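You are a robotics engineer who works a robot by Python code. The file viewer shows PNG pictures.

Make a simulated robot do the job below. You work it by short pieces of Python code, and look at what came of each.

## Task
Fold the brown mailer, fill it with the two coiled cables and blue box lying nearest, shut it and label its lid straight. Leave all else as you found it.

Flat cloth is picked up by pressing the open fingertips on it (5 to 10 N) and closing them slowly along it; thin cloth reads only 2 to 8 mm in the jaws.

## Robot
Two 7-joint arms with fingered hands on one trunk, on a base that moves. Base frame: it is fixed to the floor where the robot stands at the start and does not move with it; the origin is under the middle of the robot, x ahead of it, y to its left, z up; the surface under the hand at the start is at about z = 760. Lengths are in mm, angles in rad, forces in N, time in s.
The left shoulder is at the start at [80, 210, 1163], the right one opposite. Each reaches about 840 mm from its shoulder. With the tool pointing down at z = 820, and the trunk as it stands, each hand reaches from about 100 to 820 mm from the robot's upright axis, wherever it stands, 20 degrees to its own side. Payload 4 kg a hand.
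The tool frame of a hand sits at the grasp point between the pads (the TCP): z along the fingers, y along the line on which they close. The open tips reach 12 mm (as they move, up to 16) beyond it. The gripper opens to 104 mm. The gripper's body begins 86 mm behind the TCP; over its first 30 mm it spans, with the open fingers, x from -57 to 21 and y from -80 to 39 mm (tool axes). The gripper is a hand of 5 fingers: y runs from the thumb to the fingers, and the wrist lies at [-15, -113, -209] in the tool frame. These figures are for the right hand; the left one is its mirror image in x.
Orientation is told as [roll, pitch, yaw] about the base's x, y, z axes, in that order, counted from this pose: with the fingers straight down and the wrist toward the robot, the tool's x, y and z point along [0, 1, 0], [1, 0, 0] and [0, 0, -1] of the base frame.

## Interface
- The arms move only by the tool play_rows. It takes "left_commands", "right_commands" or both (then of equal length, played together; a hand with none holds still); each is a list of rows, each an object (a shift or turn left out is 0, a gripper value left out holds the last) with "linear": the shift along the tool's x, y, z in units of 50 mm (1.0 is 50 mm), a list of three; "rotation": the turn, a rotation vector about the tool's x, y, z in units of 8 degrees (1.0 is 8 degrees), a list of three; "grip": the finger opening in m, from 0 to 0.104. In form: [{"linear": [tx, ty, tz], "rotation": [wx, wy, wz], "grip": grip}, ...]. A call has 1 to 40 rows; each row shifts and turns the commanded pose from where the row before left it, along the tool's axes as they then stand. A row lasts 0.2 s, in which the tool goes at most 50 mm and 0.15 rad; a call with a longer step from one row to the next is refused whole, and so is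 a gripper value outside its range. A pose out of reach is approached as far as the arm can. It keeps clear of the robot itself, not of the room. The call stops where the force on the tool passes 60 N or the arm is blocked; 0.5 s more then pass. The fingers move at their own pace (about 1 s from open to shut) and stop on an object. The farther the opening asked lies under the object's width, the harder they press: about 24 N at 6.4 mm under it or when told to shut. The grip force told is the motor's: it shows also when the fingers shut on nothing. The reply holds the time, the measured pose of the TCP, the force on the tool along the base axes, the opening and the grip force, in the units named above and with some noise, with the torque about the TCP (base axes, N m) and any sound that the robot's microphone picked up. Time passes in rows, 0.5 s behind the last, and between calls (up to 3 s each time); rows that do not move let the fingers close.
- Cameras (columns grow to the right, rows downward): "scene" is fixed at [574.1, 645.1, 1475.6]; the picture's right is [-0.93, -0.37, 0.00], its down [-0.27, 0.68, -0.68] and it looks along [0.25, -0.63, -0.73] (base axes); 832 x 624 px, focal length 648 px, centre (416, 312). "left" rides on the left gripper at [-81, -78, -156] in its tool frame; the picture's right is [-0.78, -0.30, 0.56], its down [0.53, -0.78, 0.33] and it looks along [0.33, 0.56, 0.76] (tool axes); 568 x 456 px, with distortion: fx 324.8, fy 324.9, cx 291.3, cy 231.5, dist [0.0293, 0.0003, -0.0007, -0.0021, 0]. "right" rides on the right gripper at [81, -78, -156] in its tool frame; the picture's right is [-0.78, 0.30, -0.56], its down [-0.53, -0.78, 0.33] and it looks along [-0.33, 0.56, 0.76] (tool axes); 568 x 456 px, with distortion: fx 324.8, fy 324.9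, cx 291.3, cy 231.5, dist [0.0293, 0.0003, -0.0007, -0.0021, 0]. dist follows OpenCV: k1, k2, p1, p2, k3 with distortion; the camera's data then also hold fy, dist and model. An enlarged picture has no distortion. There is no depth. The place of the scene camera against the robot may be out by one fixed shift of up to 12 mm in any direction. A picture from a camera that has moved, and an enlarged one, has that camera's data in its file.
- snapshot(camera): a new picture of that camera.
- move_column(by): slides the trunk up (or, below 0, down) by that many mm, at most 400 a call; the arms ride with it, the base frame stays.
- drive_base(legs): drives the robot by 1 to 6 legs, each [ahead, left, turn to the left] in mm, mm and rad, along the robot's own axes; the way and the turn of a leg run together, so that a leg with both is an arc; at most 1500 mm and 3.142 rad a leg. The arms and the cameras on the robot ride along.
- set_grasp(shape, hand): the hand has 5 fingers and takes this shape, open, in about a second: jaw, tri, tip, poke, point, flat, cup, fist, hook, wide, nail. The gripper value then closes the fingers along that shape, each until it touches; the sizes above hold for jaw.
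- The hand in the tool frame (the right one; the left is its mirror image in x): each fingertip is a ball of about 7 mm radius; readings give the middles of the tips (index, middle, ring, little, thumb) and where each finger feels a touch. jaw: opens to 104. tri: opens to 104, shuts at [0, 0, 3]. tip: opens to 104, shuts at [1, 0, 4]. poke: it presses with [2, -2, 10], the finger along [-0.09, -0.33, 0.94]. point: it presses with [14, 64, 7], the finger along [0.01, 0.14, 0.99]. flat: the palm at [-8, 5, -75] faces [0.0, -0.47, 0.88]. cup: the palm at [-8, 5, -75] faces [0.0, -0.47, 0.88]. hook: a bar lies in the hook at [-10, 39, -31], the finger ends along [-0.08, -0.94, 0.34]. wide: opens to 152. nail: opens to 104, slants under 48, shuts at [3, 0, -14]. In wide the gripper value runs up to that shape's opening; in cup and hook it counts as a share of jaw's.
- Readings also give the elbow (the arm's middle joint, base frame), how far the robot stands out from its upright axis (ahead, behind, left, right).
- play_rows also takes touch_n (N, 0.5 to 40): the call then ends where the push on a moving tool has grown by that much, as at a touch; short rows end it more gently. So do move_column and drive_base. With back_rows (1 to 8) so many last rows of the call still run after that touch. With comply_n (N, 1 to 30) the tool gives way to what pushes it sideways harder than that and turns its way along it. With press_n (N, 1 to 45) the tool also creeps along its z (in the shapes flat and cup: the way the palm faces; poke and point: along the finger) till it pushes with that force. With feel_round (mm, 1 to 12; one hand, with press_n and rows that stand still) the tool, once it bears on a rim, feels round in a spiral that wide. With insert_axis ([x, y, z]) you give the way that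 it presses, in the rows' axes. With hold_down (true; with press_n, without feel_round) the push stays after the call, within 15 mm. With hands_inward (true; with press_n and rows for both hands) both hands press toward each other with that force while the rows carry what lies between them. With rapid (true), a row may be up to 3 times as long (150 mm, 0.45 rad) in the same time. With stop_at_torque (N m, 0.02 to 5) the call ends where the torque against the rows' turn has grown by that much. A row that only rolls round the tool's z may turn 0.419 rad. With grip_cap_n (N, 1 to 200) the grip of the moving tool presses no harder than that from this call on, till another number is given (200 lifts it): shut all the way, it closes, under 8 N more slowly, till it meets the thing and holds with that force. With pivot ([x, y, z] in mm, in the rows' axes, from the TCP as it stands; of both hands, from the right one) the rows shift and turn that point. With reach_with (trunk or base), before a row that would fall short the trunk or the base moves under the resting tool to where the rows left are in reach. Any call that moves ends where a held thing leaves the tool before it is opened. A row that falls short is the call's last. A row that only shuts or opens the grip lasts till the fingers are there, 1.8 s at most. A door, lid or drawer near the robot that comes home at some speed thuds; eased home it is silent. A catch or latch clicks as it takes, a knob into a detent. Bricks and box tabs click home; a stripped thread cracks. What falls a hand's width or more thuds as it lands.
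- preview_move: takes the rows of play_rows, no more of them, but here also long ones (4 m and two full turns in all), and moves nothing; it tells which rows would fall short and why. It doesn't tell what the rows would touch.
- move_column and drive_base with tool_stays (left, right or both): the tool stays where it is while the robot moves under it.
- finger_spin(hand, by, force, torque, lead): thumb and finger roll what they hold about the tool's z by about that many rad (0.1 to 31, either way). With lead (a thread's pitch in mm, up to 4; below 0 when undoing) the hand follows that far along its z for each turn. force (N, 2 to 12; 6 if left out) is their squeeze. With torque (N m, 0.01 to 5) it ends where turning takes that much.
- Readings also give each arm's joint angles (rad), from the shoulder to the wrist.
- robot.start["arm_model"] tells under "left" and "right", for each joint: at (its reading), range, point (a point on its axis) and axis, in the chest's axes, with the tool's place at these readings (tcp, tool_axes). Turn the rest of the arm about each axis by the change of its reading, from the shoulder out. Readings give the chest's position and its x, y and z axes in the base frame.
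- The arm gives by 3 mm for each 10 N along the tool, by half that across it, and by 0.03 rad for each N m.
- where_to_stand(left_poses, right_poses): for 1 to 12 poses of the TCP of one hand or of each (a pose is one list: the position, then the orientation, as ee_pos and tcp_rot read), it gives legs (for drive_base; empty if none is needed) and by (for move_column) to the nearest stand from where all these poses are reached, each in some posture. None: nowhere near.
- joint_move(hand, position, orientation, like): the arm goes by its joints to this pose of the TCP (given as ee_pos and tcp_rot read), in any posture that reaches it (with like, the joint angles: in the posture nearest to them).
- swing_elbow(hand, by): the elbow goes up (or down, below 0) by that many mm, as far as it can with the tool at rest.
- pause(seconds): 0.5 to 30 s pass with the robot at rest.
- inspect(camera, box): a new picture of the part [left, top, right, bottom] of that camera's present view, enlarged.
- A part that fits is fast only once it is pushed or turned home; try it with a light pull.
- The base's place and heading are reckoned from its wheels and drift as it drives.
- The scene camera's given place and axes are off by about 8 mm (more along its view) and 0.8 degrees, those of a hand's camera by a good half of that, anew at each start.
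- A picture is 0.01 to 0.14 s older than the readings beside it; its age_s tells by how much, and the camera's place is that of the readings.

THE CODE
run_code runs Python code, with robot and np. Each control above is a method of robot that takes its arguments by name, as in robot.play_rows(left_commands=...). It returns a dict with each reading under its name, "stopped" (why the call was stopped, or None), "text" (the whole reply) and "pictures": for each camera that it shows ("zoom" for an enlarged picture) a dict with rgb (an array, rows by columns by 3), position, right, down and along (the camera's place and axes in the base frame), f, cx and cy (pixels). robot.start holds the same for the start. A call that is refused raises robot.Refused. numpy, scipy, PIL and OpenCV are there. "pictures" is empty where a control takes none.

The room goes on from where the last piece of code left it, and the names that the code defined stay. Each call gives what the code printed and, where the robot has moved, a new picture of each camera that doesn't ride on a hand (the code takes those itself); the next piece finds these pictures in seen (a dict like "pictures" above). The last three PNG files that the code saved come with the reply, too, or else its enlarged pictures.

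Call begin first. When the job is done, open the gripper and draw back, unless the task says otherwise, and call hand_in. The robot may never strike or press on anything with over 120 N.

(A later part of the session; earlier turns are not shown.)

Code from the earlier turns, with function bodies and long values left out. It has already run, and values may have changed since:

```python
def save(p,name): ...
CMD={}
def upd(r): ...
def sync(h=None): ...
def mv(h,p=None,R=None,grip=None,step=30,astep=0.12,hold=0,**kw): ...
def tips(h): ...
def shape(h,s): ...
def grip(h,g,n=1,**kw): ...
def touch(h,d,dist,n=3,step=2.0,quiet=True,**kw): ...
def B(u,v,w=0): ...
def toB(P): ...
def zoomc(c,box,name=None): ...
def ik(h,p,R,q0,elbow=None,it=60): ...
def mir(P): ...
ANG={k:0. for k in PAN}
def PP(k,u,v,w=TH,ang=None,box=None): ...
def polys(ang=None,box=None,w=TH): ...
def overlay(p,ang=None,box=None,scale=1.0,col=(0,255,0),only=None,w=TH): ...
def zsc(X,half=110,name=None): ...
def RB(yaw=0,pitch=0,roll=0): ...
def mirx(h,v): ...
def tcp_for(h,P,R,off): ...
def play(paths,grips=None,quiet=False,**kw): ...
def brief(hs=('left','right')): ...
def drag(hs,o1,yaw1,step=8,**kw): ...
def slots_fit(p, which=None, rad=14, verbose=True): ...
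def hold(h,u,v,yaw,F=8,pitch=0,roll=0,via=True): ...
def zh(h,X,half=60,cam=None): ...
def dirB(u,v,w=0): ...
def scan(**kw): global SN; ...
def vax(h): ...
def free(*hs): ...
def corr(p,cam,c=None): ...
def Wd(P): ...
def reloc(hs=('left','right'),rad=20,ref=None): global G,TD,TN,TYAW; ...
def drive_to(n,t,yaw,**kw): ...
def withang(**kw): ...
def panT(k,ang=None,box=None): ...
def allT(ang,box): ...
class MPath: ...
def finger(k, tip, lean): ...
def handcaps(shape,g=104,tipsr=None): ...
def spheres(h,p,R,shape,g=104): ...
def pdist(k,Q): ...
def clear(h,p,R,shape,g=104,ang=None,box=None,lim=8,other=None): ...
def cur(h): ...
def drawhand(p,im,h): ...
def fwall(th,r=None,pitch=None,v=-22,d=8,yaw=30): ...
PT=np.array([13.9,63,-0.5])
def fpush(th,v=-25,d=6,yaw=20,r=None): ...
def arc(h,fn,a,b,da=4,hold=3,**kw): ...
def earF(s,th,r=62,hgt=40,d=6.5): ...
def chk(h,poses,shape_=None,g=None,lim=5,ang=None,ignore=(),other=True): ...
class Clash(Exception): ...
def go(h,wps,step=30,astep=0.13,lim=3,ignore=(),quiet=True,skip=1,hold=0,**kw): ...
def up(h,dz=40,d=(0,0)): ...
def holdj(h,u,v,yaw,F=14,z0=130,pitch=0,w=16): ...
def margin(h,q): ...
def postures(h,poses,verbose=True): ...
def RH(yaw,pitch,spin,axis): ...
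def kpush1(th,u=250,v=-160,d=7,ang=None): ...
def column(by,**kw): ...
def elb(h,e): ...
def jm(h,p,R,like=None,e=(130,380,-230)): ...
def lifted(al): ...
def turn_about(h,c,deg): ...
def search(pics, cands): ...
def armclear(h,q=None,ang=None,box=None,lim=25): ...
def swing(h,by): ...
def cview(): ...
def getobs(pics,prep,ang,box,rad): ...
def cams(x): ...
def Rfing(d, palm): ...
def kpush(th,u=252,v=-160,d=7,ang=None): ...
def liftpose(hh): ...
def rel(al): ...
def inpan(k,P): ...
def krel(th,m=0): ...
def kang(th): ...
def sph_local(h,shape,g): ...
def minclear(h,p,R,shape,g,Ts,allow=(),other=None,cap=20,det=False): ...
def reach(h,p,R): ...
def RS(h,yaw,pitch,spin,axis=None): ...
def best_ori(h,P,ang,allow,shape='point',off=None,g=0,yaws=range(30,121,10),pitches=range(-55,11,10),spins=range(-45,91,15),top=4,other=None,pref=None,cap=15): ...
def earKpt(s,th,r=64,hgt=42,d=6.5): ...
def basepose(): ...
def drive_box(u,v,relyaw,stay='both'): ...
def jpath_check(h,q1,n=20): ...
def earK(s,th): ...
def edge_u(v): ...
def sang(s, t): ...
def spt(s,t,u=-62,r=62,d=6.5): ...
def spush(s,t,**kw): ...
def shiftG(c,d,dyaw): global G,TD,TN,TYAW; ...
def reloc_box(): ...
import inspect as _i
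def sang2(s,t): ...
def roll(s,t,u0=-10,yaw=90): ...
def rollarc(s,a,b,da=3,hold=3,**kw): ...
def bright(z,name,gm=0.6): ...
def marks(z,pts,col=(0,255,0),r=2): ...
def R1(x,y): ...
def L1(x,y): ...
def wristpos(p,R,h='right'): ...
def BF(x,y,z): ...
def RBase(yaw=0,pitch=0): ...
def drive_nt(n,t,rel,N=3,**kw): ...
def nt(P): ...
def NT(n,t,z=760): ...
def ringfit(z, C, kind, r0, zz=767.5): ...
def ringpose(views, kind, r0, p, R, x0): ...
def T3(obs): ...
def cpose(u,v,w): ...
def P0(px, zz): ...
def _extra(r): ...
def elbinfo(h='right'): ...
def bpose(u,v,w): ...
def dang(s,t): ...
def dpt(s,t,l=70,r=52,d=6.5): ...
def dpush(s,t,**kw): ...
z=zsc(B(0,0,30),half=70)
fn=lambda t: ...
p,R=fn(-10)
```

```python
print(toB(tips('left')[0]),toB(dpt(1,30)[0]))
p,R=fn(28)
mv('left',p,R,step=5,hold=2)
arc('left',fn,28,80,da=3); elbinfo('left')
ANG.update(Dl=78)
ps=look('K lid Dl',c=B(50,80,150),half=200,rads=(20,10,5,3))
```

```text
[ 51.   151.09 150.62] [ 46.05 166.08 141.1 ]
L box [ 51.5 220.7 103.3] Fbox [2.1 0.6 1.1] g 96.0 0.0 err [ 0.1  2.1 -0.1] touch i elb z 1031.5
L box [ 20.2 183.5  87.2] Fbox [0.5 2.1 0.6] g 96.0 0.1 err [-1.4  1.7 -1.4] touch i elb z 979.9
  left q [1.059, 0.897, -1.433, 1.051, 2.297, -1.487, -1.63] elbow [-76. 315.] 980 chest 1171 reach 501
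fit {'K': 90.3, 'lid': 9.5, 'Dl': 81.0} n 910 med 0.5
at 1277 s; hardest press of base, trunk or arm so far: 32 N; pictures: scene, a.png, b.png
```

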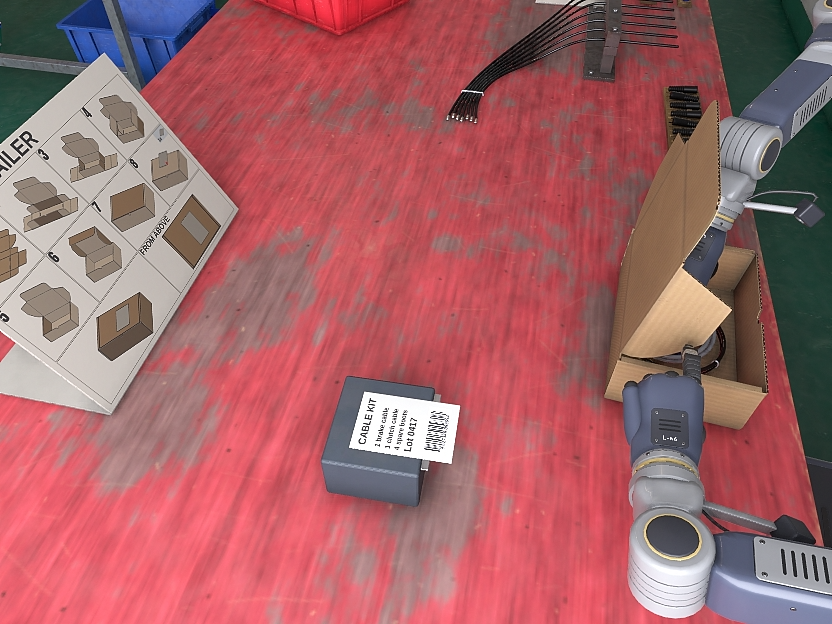

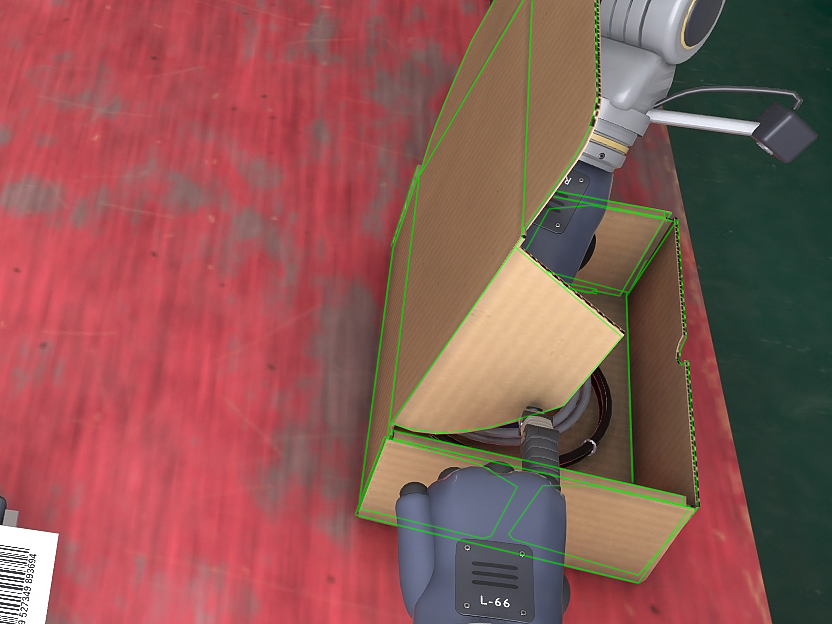

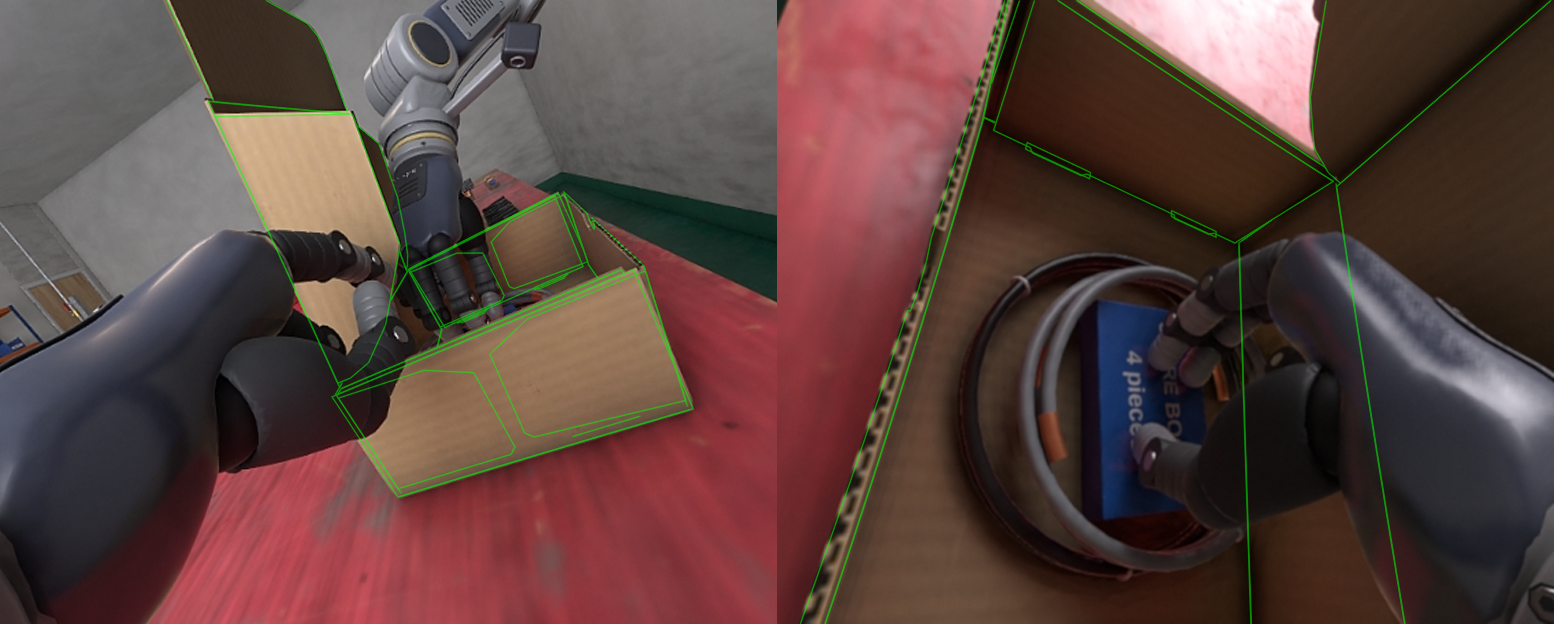

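```python
def dpush2(s,t,lt,l=72,r=50,K=None):
    h='left' if s>0 else 'right'; k='Dl' if s>0 else 'Dr'; K=ANG['K'] if K is None else K
    a=withang(**{k:t,'K':K,'lid':90+lt-K}); P=PP(k,162+l,s*(117+r),-6.5,a)
    R=RS(h,np.interp(t,[0,30,60,90,115,140],[102,102,97,88,78,62]),np.interp(t,[0,60,140],[-32,-40,-45]),np.interp(t,[0,60,115],[25,15,0]))
    return tcp_for(h,P,R,PT),R
fn=lambda t: dpush2(1,t,np.interp(t,[80,100,120,140],[9,3,-3,-7]),K=np.interp(t,[80,110],[90,87]))
mv('left',*fn(82),step=4,quiet=True)
arc('left',fn,82,115,da=3); elbinfo('left')
ANG.update(Dl=113,K=87,lid=2)
ps=look('K lid Dl',c=B(50,80,150),half=200,rads=(20,10,5,3))
```

```text
L box [ 44.6 153.  109. ] Fbox [-0.8  2.4 -0.7] g 96.0 0.0 err [-0.5  2.4 -0.6] touch i elb z 965.4
  left q [1.147, 0.824, -1.44, 1.26, 2.258, -1.241, -1.637] elbow [-99. 313.] 965 chest 1169 reach 463
fit {'K': 88.4, 'lid': -2.3, 'Dl': 114.5} n 919 med 0.5
at 1281 s; hardest press of base, trunk or arm so far: 32 N; pictures: scene, a.png, b.png
```

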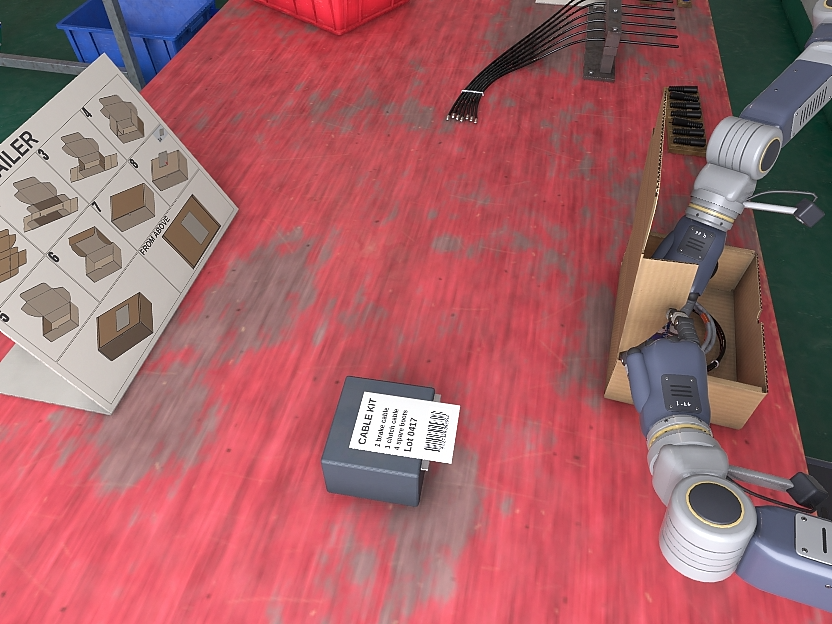

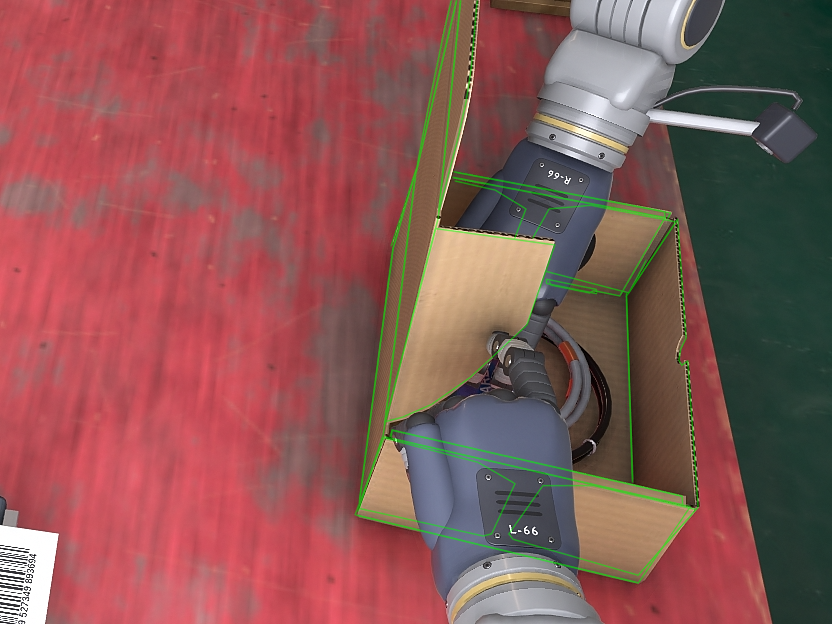

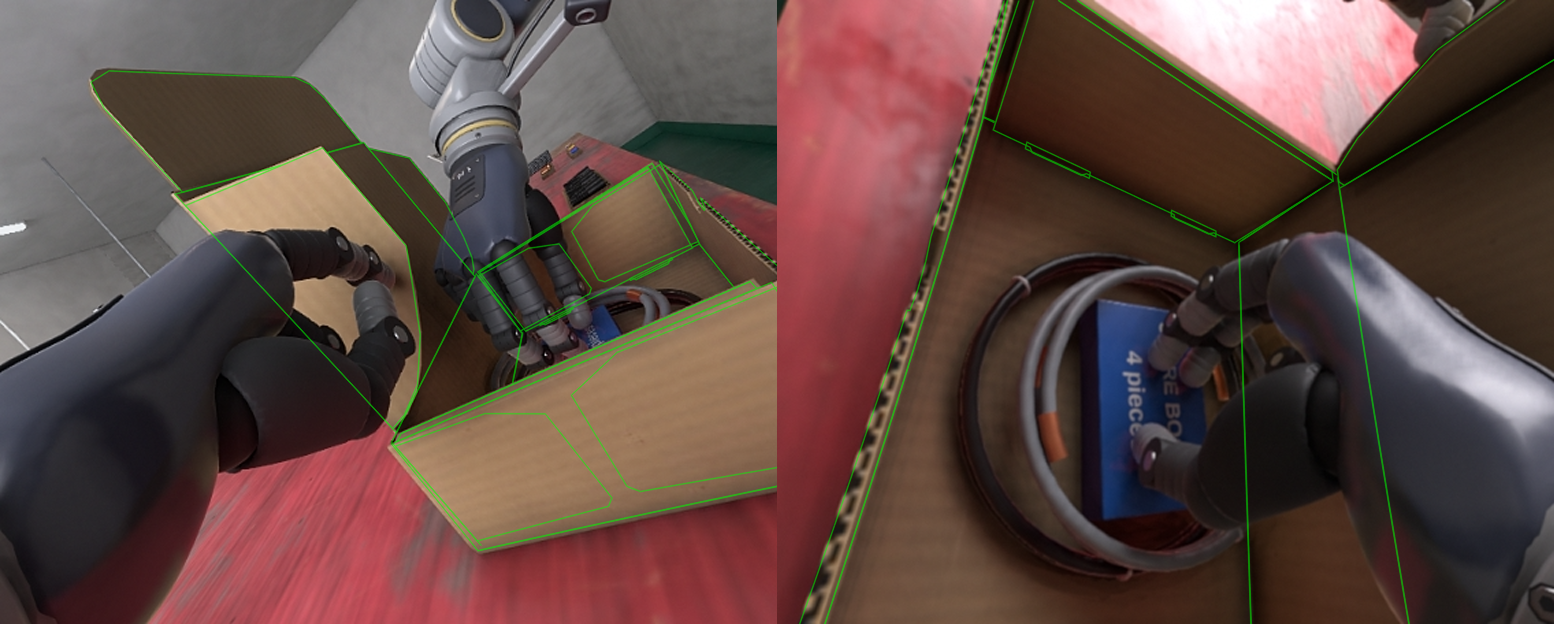

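```python
fn=lambda t: dpush2(1,t,np.interp(t,[80,100,115,135],[7,2,-3,-10]),K=np.interp(t,[80,110],[90,87]))
arc('left',fn,115,134,da=3); elbinfo('left')
ANG.update(Dl=133,K=87,lid=-6)
ps=look('K lid Dl',c=B(50,80,150),half=200,rads=(20,10,5,3),save_=False)
arc('left',fn,134,84,da=4)
mv('left',CMD['left'][0]+dirB(0,30,0),step=10,quiet=True)
upd(robot.pause(seconds=3))
ANG.update(Dl=95,K=87,lid=3)
ps=look('K lid Dl',c=B(50,80,150),half=200,rads=(20,10,5,3))
```

```text
L box [ 50.7 137.7 112.1] Fbox [-1.2  2.5 -0.5] g 0.0 0.2 err [-2.7  3.1 -1.2] touch i elb z 943.0
  left q [1.29, 0.721, -1.517, 1.443, 2.166, -0.995, -1.555] elbow [-136.  304.] 943 chest 1169 reach 426
fit {'K': 84.6, 'lid': -4.0, 'Dl': 131.2} n 825 med 0.53
L box [ 31.  178.  102.1] Fbox [-0.1 -0.2  0. ] g 0.0 0.1 err [-1.9  0.1 -1.1] touch - elb z 990.8
fit {'K': 84.7, 'lid': 1.3, 'Dl': 92.3} n 1000 med 0.96
at 1291 s; hardest press of base, trunk or arm so far: 32 N; pictures: scene, a.png, b.png
```

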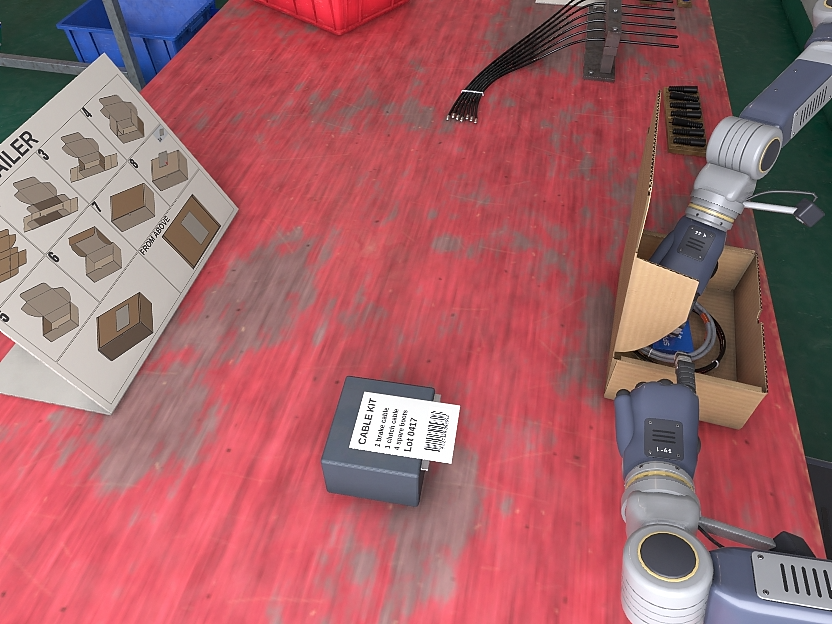

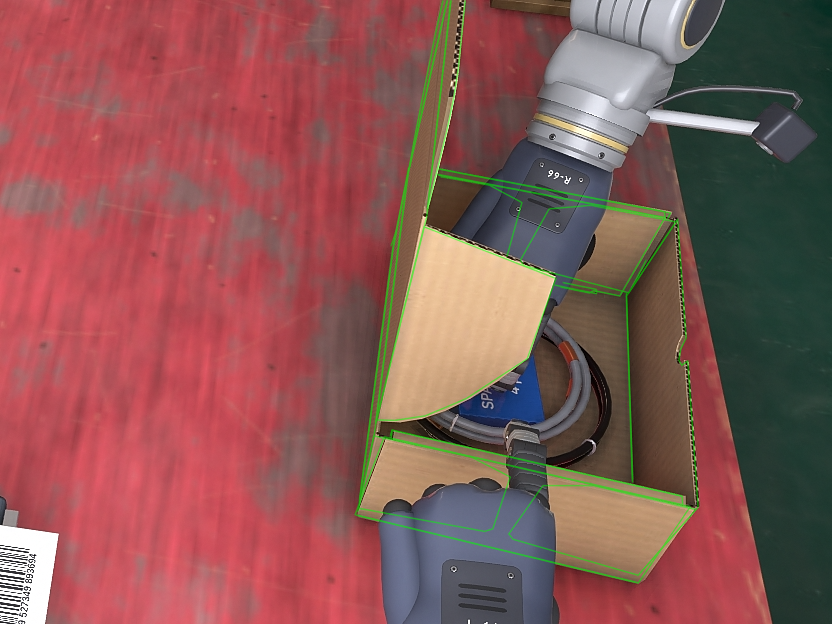

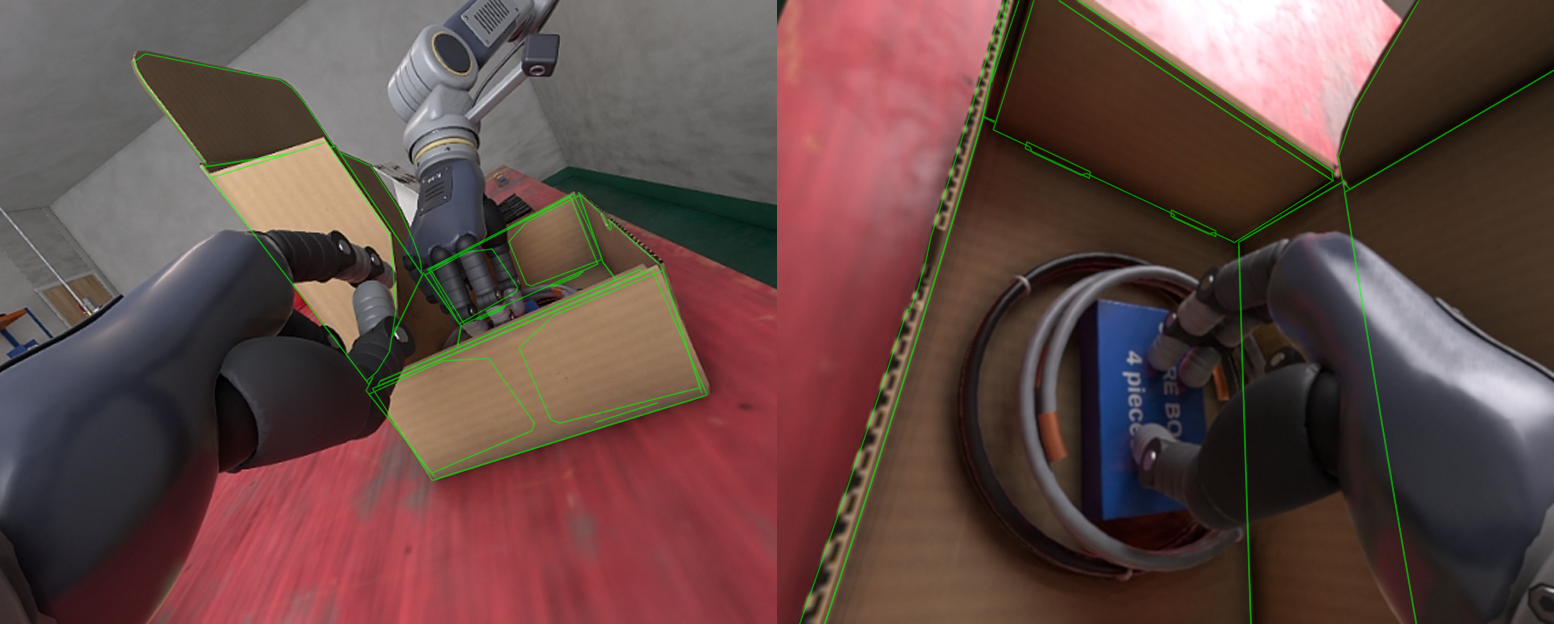

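```python
fn=lambda t: dpush2(1,t,np.interp(t,[90,115,135,145],[-4,-7,-12,-15]),K=84.6)
print(clear('left',*fn(143),'point',0,ang=withang(Dl=143,lid=-9),lim=10,other=cur('right')))
mv('left',*fn(90),step=10,quiet=True)
arc('left',fn,90,143,da=3,hold=5); elbinfo('left')
ANG.update(Dl=140,K=84.6,lid=-8)
ps=look('K lid Dl',c=B(50,80,150),half=200,rads=(20,10,5,3),save_=False)
arc('left',fn,143,90,da=4,quiet=True)
mv('left',CMD['left'][0]+dirB(-10,40,0),step=10,quiet=True)
upd(robot.pause(seconds=3))
ANG.update(Dl=98,lid=0)
ps=look('K lid Dl',c=B(50,80,150),half=200,rads=(20,10,5,3))
```

```text
{'iD-Dl': -2}
L box [ 64.4 130.3 113.1] Fbox [-2.7  4.8  1.2] g 0.0 0.1 err [-0.8  2.7 -0.6] touch i elb z 939.1
  left q [1.292, 0.696, -1.525, 1.468, 2.145, -0.906, -1.538] elbow [-139.  297.] 939 chest 1170 reach 422
fit {'K': 83.8, 'lid': -8.8, 'Dl': 138.3} n 758 med 1.0
fit {'K': 84.4, 'lid': -0.3, 'Dl': 104.2} n 994 med 1.0
at 1305 s; hardest press of base, trunk or arm so far: 32 N; pictures: scene, a.png, b.png
```

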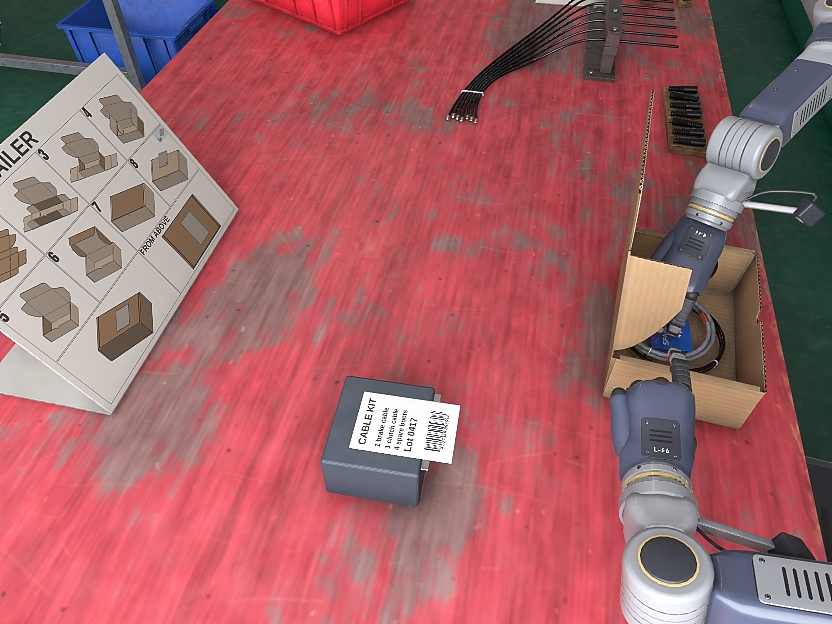

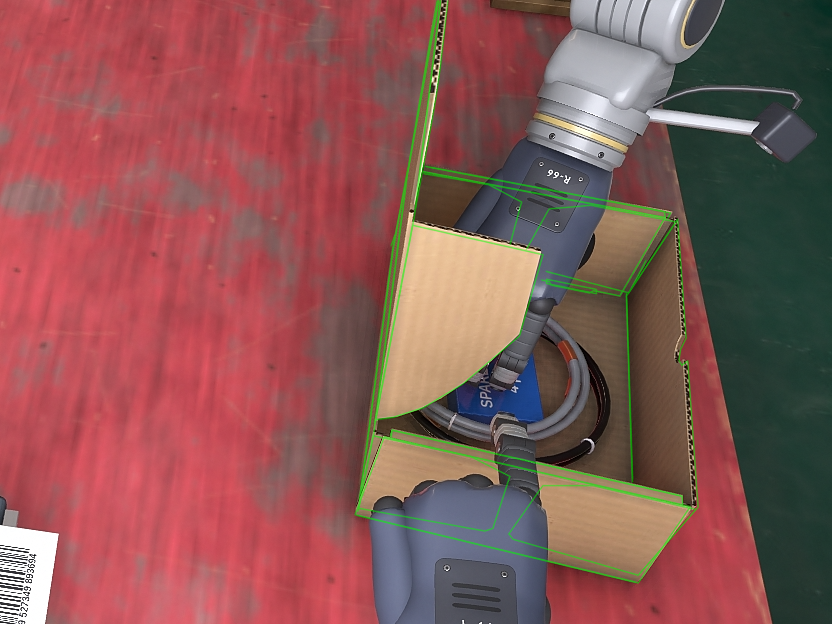

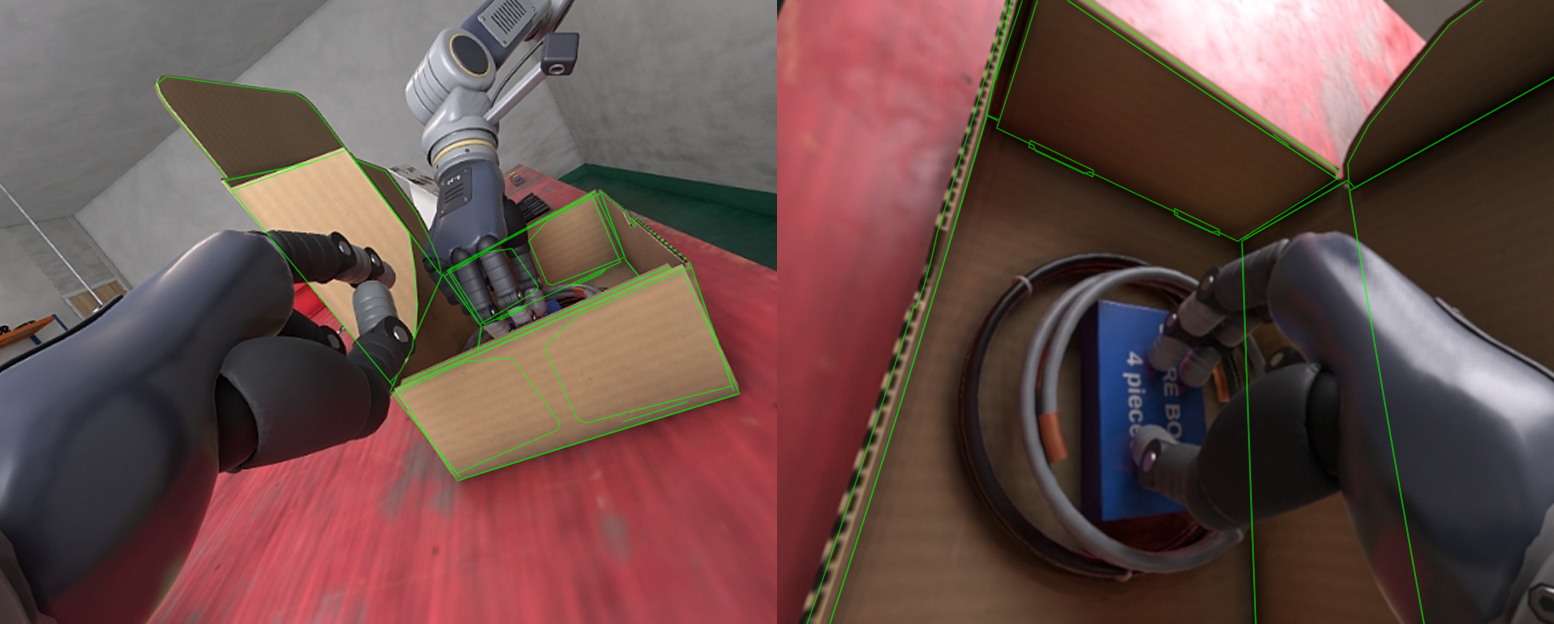

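```python
go('left',[(CMD['left'][0]+dirB(-110,50,20),None)]); elbinfo('left')
sync('right'); mv('right',CMD['right'][0]+dirB(0,0,15),step=8,quiet=True); free('right')
go('right',[(B(0,-15,130),None),(B(-40,-230,150),RB(80,-15))],step=20); elbinfo()
ps=look('x y yaw K lid Dl',c=B(50,30,120),half=200)
for yw in (-20,-35,-50,-60):
    HP=(B(10,2,33),RB(yw,0))
    print(yw,[clear('left',*HP,'tri',30,ang=withang(lid=90+lt-88,K=88),lim=12) for lt in (-5,10,18)])
```

```text
left q [1.524, 0.915, -1.52, 1.339, 2.29, -1.646, -1.585] elbow [-175.  350.] 986 chest 1170 reach 447
  right q [1.44, 1.192, -1.548, 1.695, 2.047, -1.293, -1.253] elbow [-230. -586.] 1058 chest 1168 reach 369
fit {'x': 460.8, 'y': -55.8, 'yaw': 4.6, 'K': 84.8, 'lid': -1.0, 'Dl': 102.3} n 1248 med 0.6
-20 [{}, {}, {}]
-35 [{}, {'palm-lid': 10, 'lP-lid': 10}, {'palm-lid': 3, 'lP-lid': 5, 'rP-lid': 10, 'wrist-Dl': 11}]
-50 [{}, {'wrist-Dl': -1, 'drum-Dl': 1, 'palm-lid': 3, 'lP-lid': 5}, {'wrist-Dl': -8, 'palm-lid': -3, 'lP-lid': 0, 'drum-Dl': 1, 'rP-lid': 10}]
-60 [{'drum-Dl': 5, 'palm-lid': 11, 'wrist-Dl': 11}, {'wrist-Dl': -14, 'drum-Dl': -11, 'palm-lid': 0, 'lP-lid': 3}, {'wrist-Dl': -16, 'drum-Dl': -10, 'palm-lid': -6, 'lP-lid': -2, 'drum-T': 0, 'drum-lid': 6, 'rP-lid': 11}]
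at 1312 s; hardest press of base, trunk or arm so far: 32 N; pictures: scene, a.png, b.png
```

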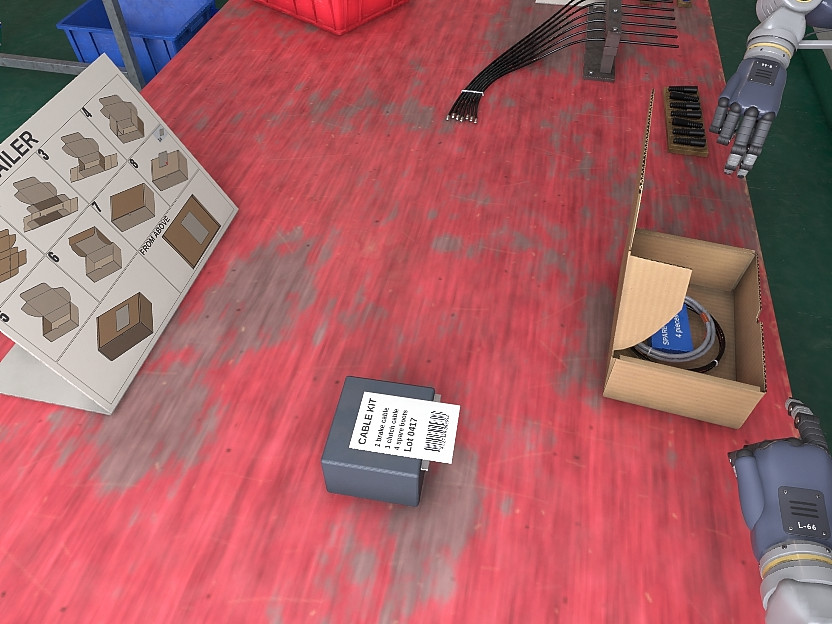

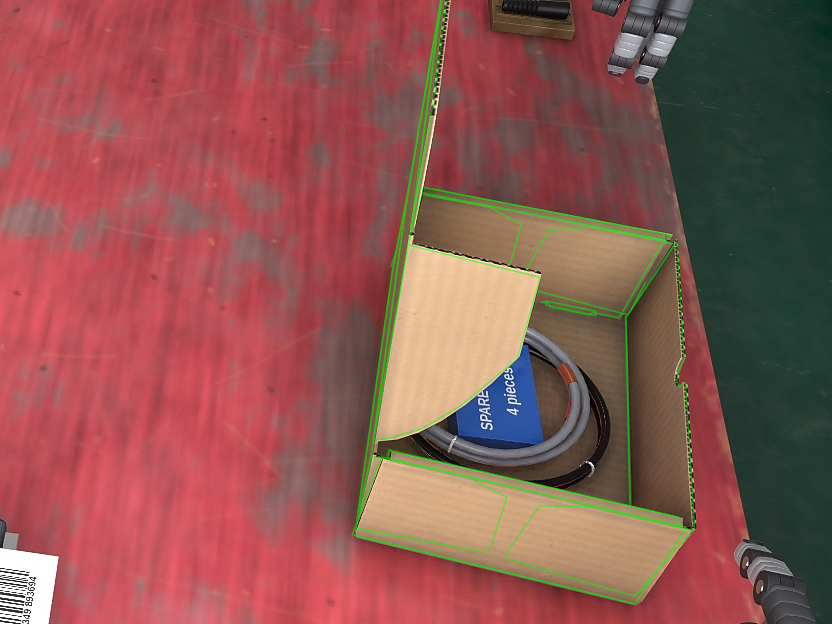

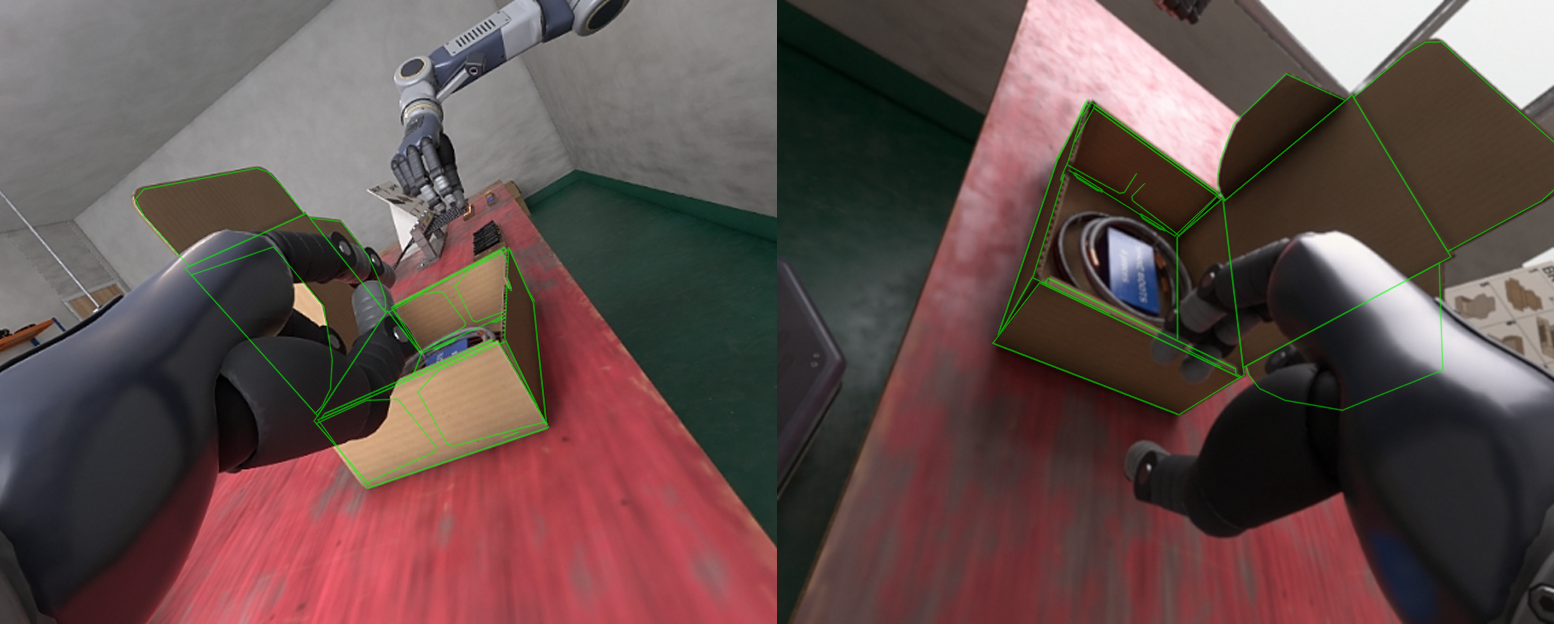

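```python
go('left',[(B(-130,170,170),RB(-45,-10))],step=20); elbinfo('left')
shape('left','tri'); grip('left',26,quiet=True)
R=RB(-35,0)
go('left',[(B(-30,20,135),R),(B(12,2,110),R),(B(12,2,44),R)],step=18,hold=2); elbinfo('left')
touch('left',[0,0,-1],16,n=2,step=1.2); print([toB(t).round() for t in tips('left')[[0,1,4]]])
play({'left':[CMD['left']]*12},press_n=14,hold_down=True)
shape('right','point')
fn=lambda t: dpush2(-1,t,np.interp(t,[-10,0,25,55,80],[-6,-6,9,10,5]),l=68,r=52,K=np.interp(t,[0,25],[84.8,88.5]))
for t in (-10,0,25,55,80): 
    p,R=fn(t); print(t,round(reach('right',p,R)),toB(p).round())
```

```text
left q [1.721, 1.501, -1.918, 2.464, 1.262, -0.59, -0.019] elbow [-226.  411.] 1156 chest 1169 reach 164
  left q [0.567, 1.025, -1.751, 1.752, 0.567, -1.012, 0.773] elbow [ 32. 251.] 1017 chest 1171 reach 356
  STOP: stopped in row 8 (left hand): the force on the tool changed by as much as was asked; the c
[array([ 23., -17.,  32.]), array([33., -3., 34.]), array([-5., 13., 34.])]
L box [13.5  1.1 35.1] Fbox [ 0.3 -0.3 13.6] g 27.0 0.0 err [0. 0. 0.] touch it elb z 1013.2
-10 592 [ 114. -222.  112.]
0 585 [ 105. -224.  112.]
25 559 [  63. -220.  107.]
55 536 [  40. -203.   99.]
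80 508 [  35. -182.  100.]
at 1328 s; hardest press of base, trunk or arm so far: 32 N; pictures: scene
```

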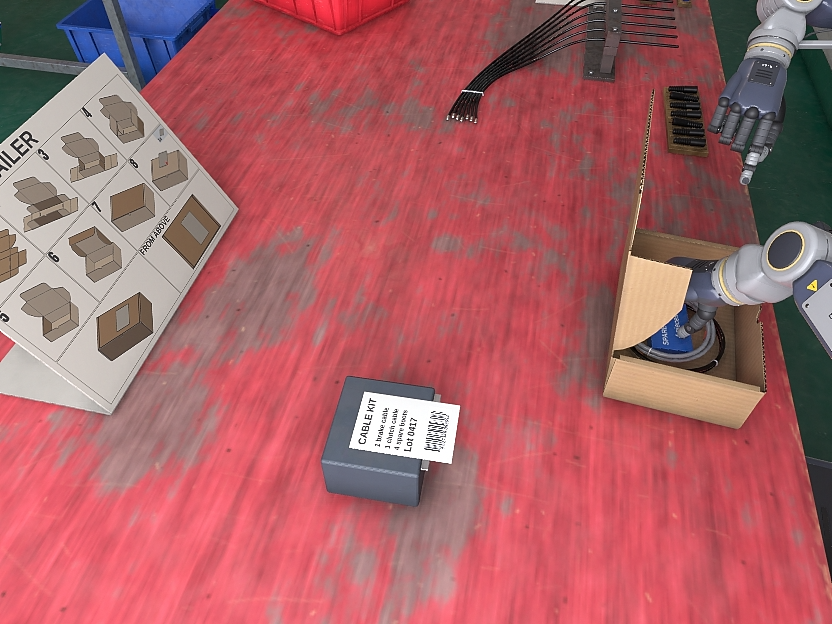

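```python
p,R=fn(-7); tipP=p+R@PT; Ra=RS('right',88,-32,25)
W=[(tcp_for('right',tipP+dirB(-70,-70,10),Ra,PT),Ra),(tcp_for('right',tipP+dirB(3,-34,0),Ra,PT),Ra),(tcp_for('right',tipP+dirB(3,-18,0),RS('right',96,-32,25),PT),RS('right',96,-32,25)),(p,R)]
print([round(reach('right',*w)) for w in W])
go('right',W[:1],step=20); elbinfo()
go('right',W[1:],step=10,hold=2,ignore=('iM-Dr','iD-Dr')); elbinfo(); print(toB(tips('right')[0]))
arc('right',fn,-7,45,da=3); elbinfo()
ANG.update(Dr=42,K=88.5,lid=11)
ps=look('K lid Dr',c=B(50,-30,150),half=200,rads=(25,12,5,3))
```

```text
[512, 554, 577, 590]
  right q [1.19, 1.11, -1.452, 0.984, 2.307, -1.543, -1.354] elbow [-160. -568.] 1034 chest 1169 reach 510
  right q [0.569, 1.215, -1.344, 0.297, 2.347, -1.773, -1.587] elbow [ -14. -490.] 1060 chest 1170 reach 591
[ 112.   -170.32  140.41]
R box [  48.7 -212.   101.5] Fbox [ 2.8 -1.3  1.1] g 96.2 0.1 err [ 1.4 -2.3  0. ] touch i elb z 1017.4
  right q [0.88, 1.052, -1.386, 0.766, 2.344, -1.663, -1.578] elbow [ -92. -531.] 1017 chest 1170 reach 544
fit {'K': 90.6, 'lid': 14.9, 'Dr': 33.6} n 712 med 0.89
at 1338 s; hardest press of base, trunk or arm so far: 32 N; pictures: scene, a.png, b.png
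```

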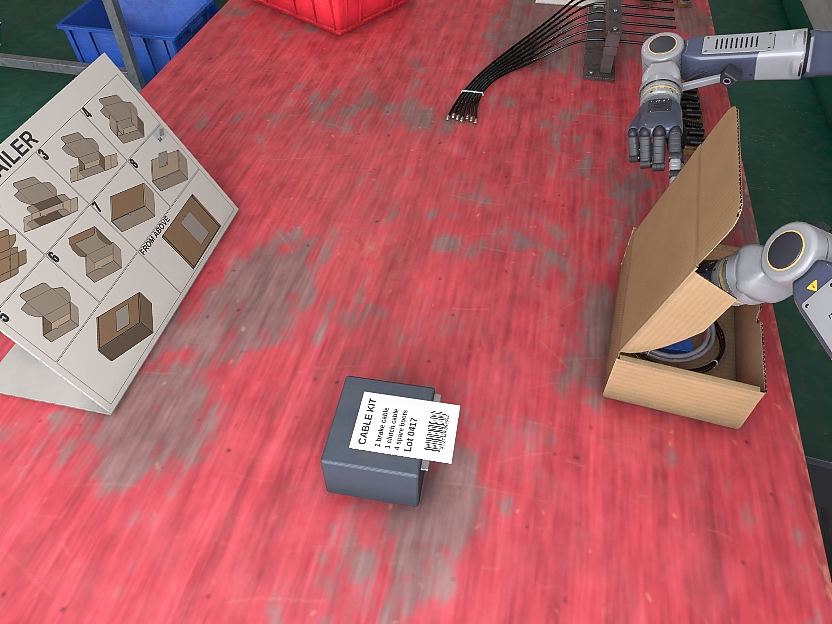

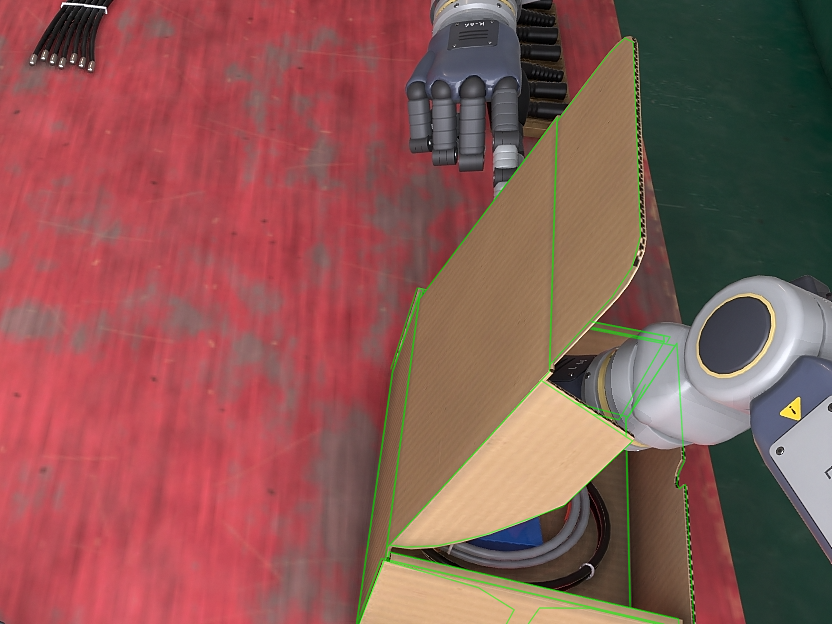

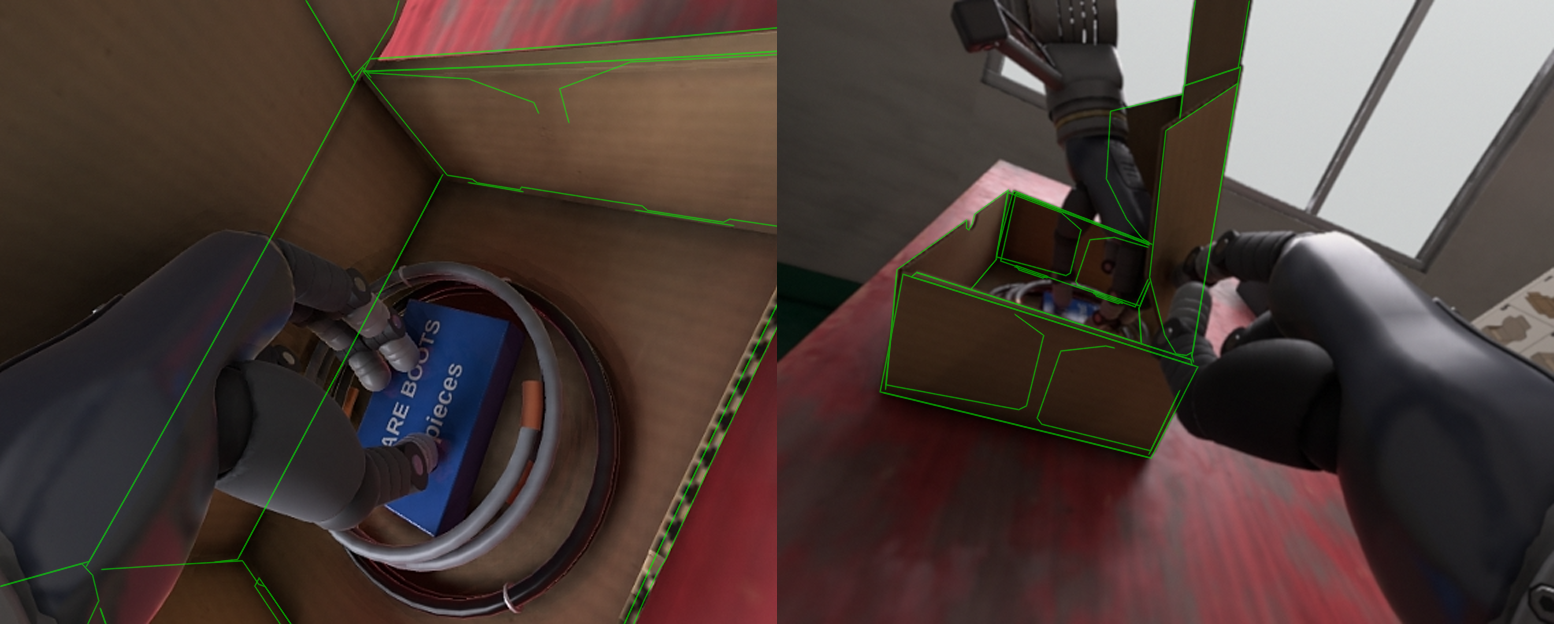

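```python
fn=lambda t: dpush2(-1,t,np.interp(t,[34,55,80,100,115,135,145],[15.5,15,8,0,-6,-13,-16]),l=71,r=51,K=np.interp(t,[80,115,130],[90,87,84.5]))
mv('right',*fn(36),step=4,quiet=True)
arc('right',fn,36,80,da=3); elbinfo()
arc('right',fn,80,112,da=3); elbinfo()
ANG.update(Dr=112,K=87.5,lid=-2)
ps=look('K lid Dr',c=B(50,-30,150),half=200,rads=(25,12,5,3))
print(clear('right',*fn(136),'point',0,ang=withang(Dr=136,K=84.5,lid=-8),lim=10,other=cur('left')))
```

```text
R box [  30.  -183.1   99.6] Fbox [ 0.9 -2.4 -0.2] g 0.0 0.2 err [ 0.1 -1.6 -0.8] touch i elb z 989.9
  right q [1.051, 0.932, -1.408, 1.033, 2.313, -1.503, -1.6] elbow [-139. -531.] 990 chest 1170 reach 504
R box [  47.  -154.1  111.3] Fbox [-1.2 -2.1 -1. ] g 96.0 0.0 err [-0.2 -1.4  0. ] touch i elb z 965.5
  right q [1.131, 0.841, -1.405, 1.213, 2.265, -1.293, -1.634] elbow [-165. -523.] 966 chest 1170 reach 472
fit {'K': 89.0, 'lid': -2.5, 'Dr': 114.1} n 815 med 0.94
{'iD-Dr': -1}
at 1346 s; hardest press of base, trunk or arm so far: 32 N; pictures: scene, a.png, b.png
```

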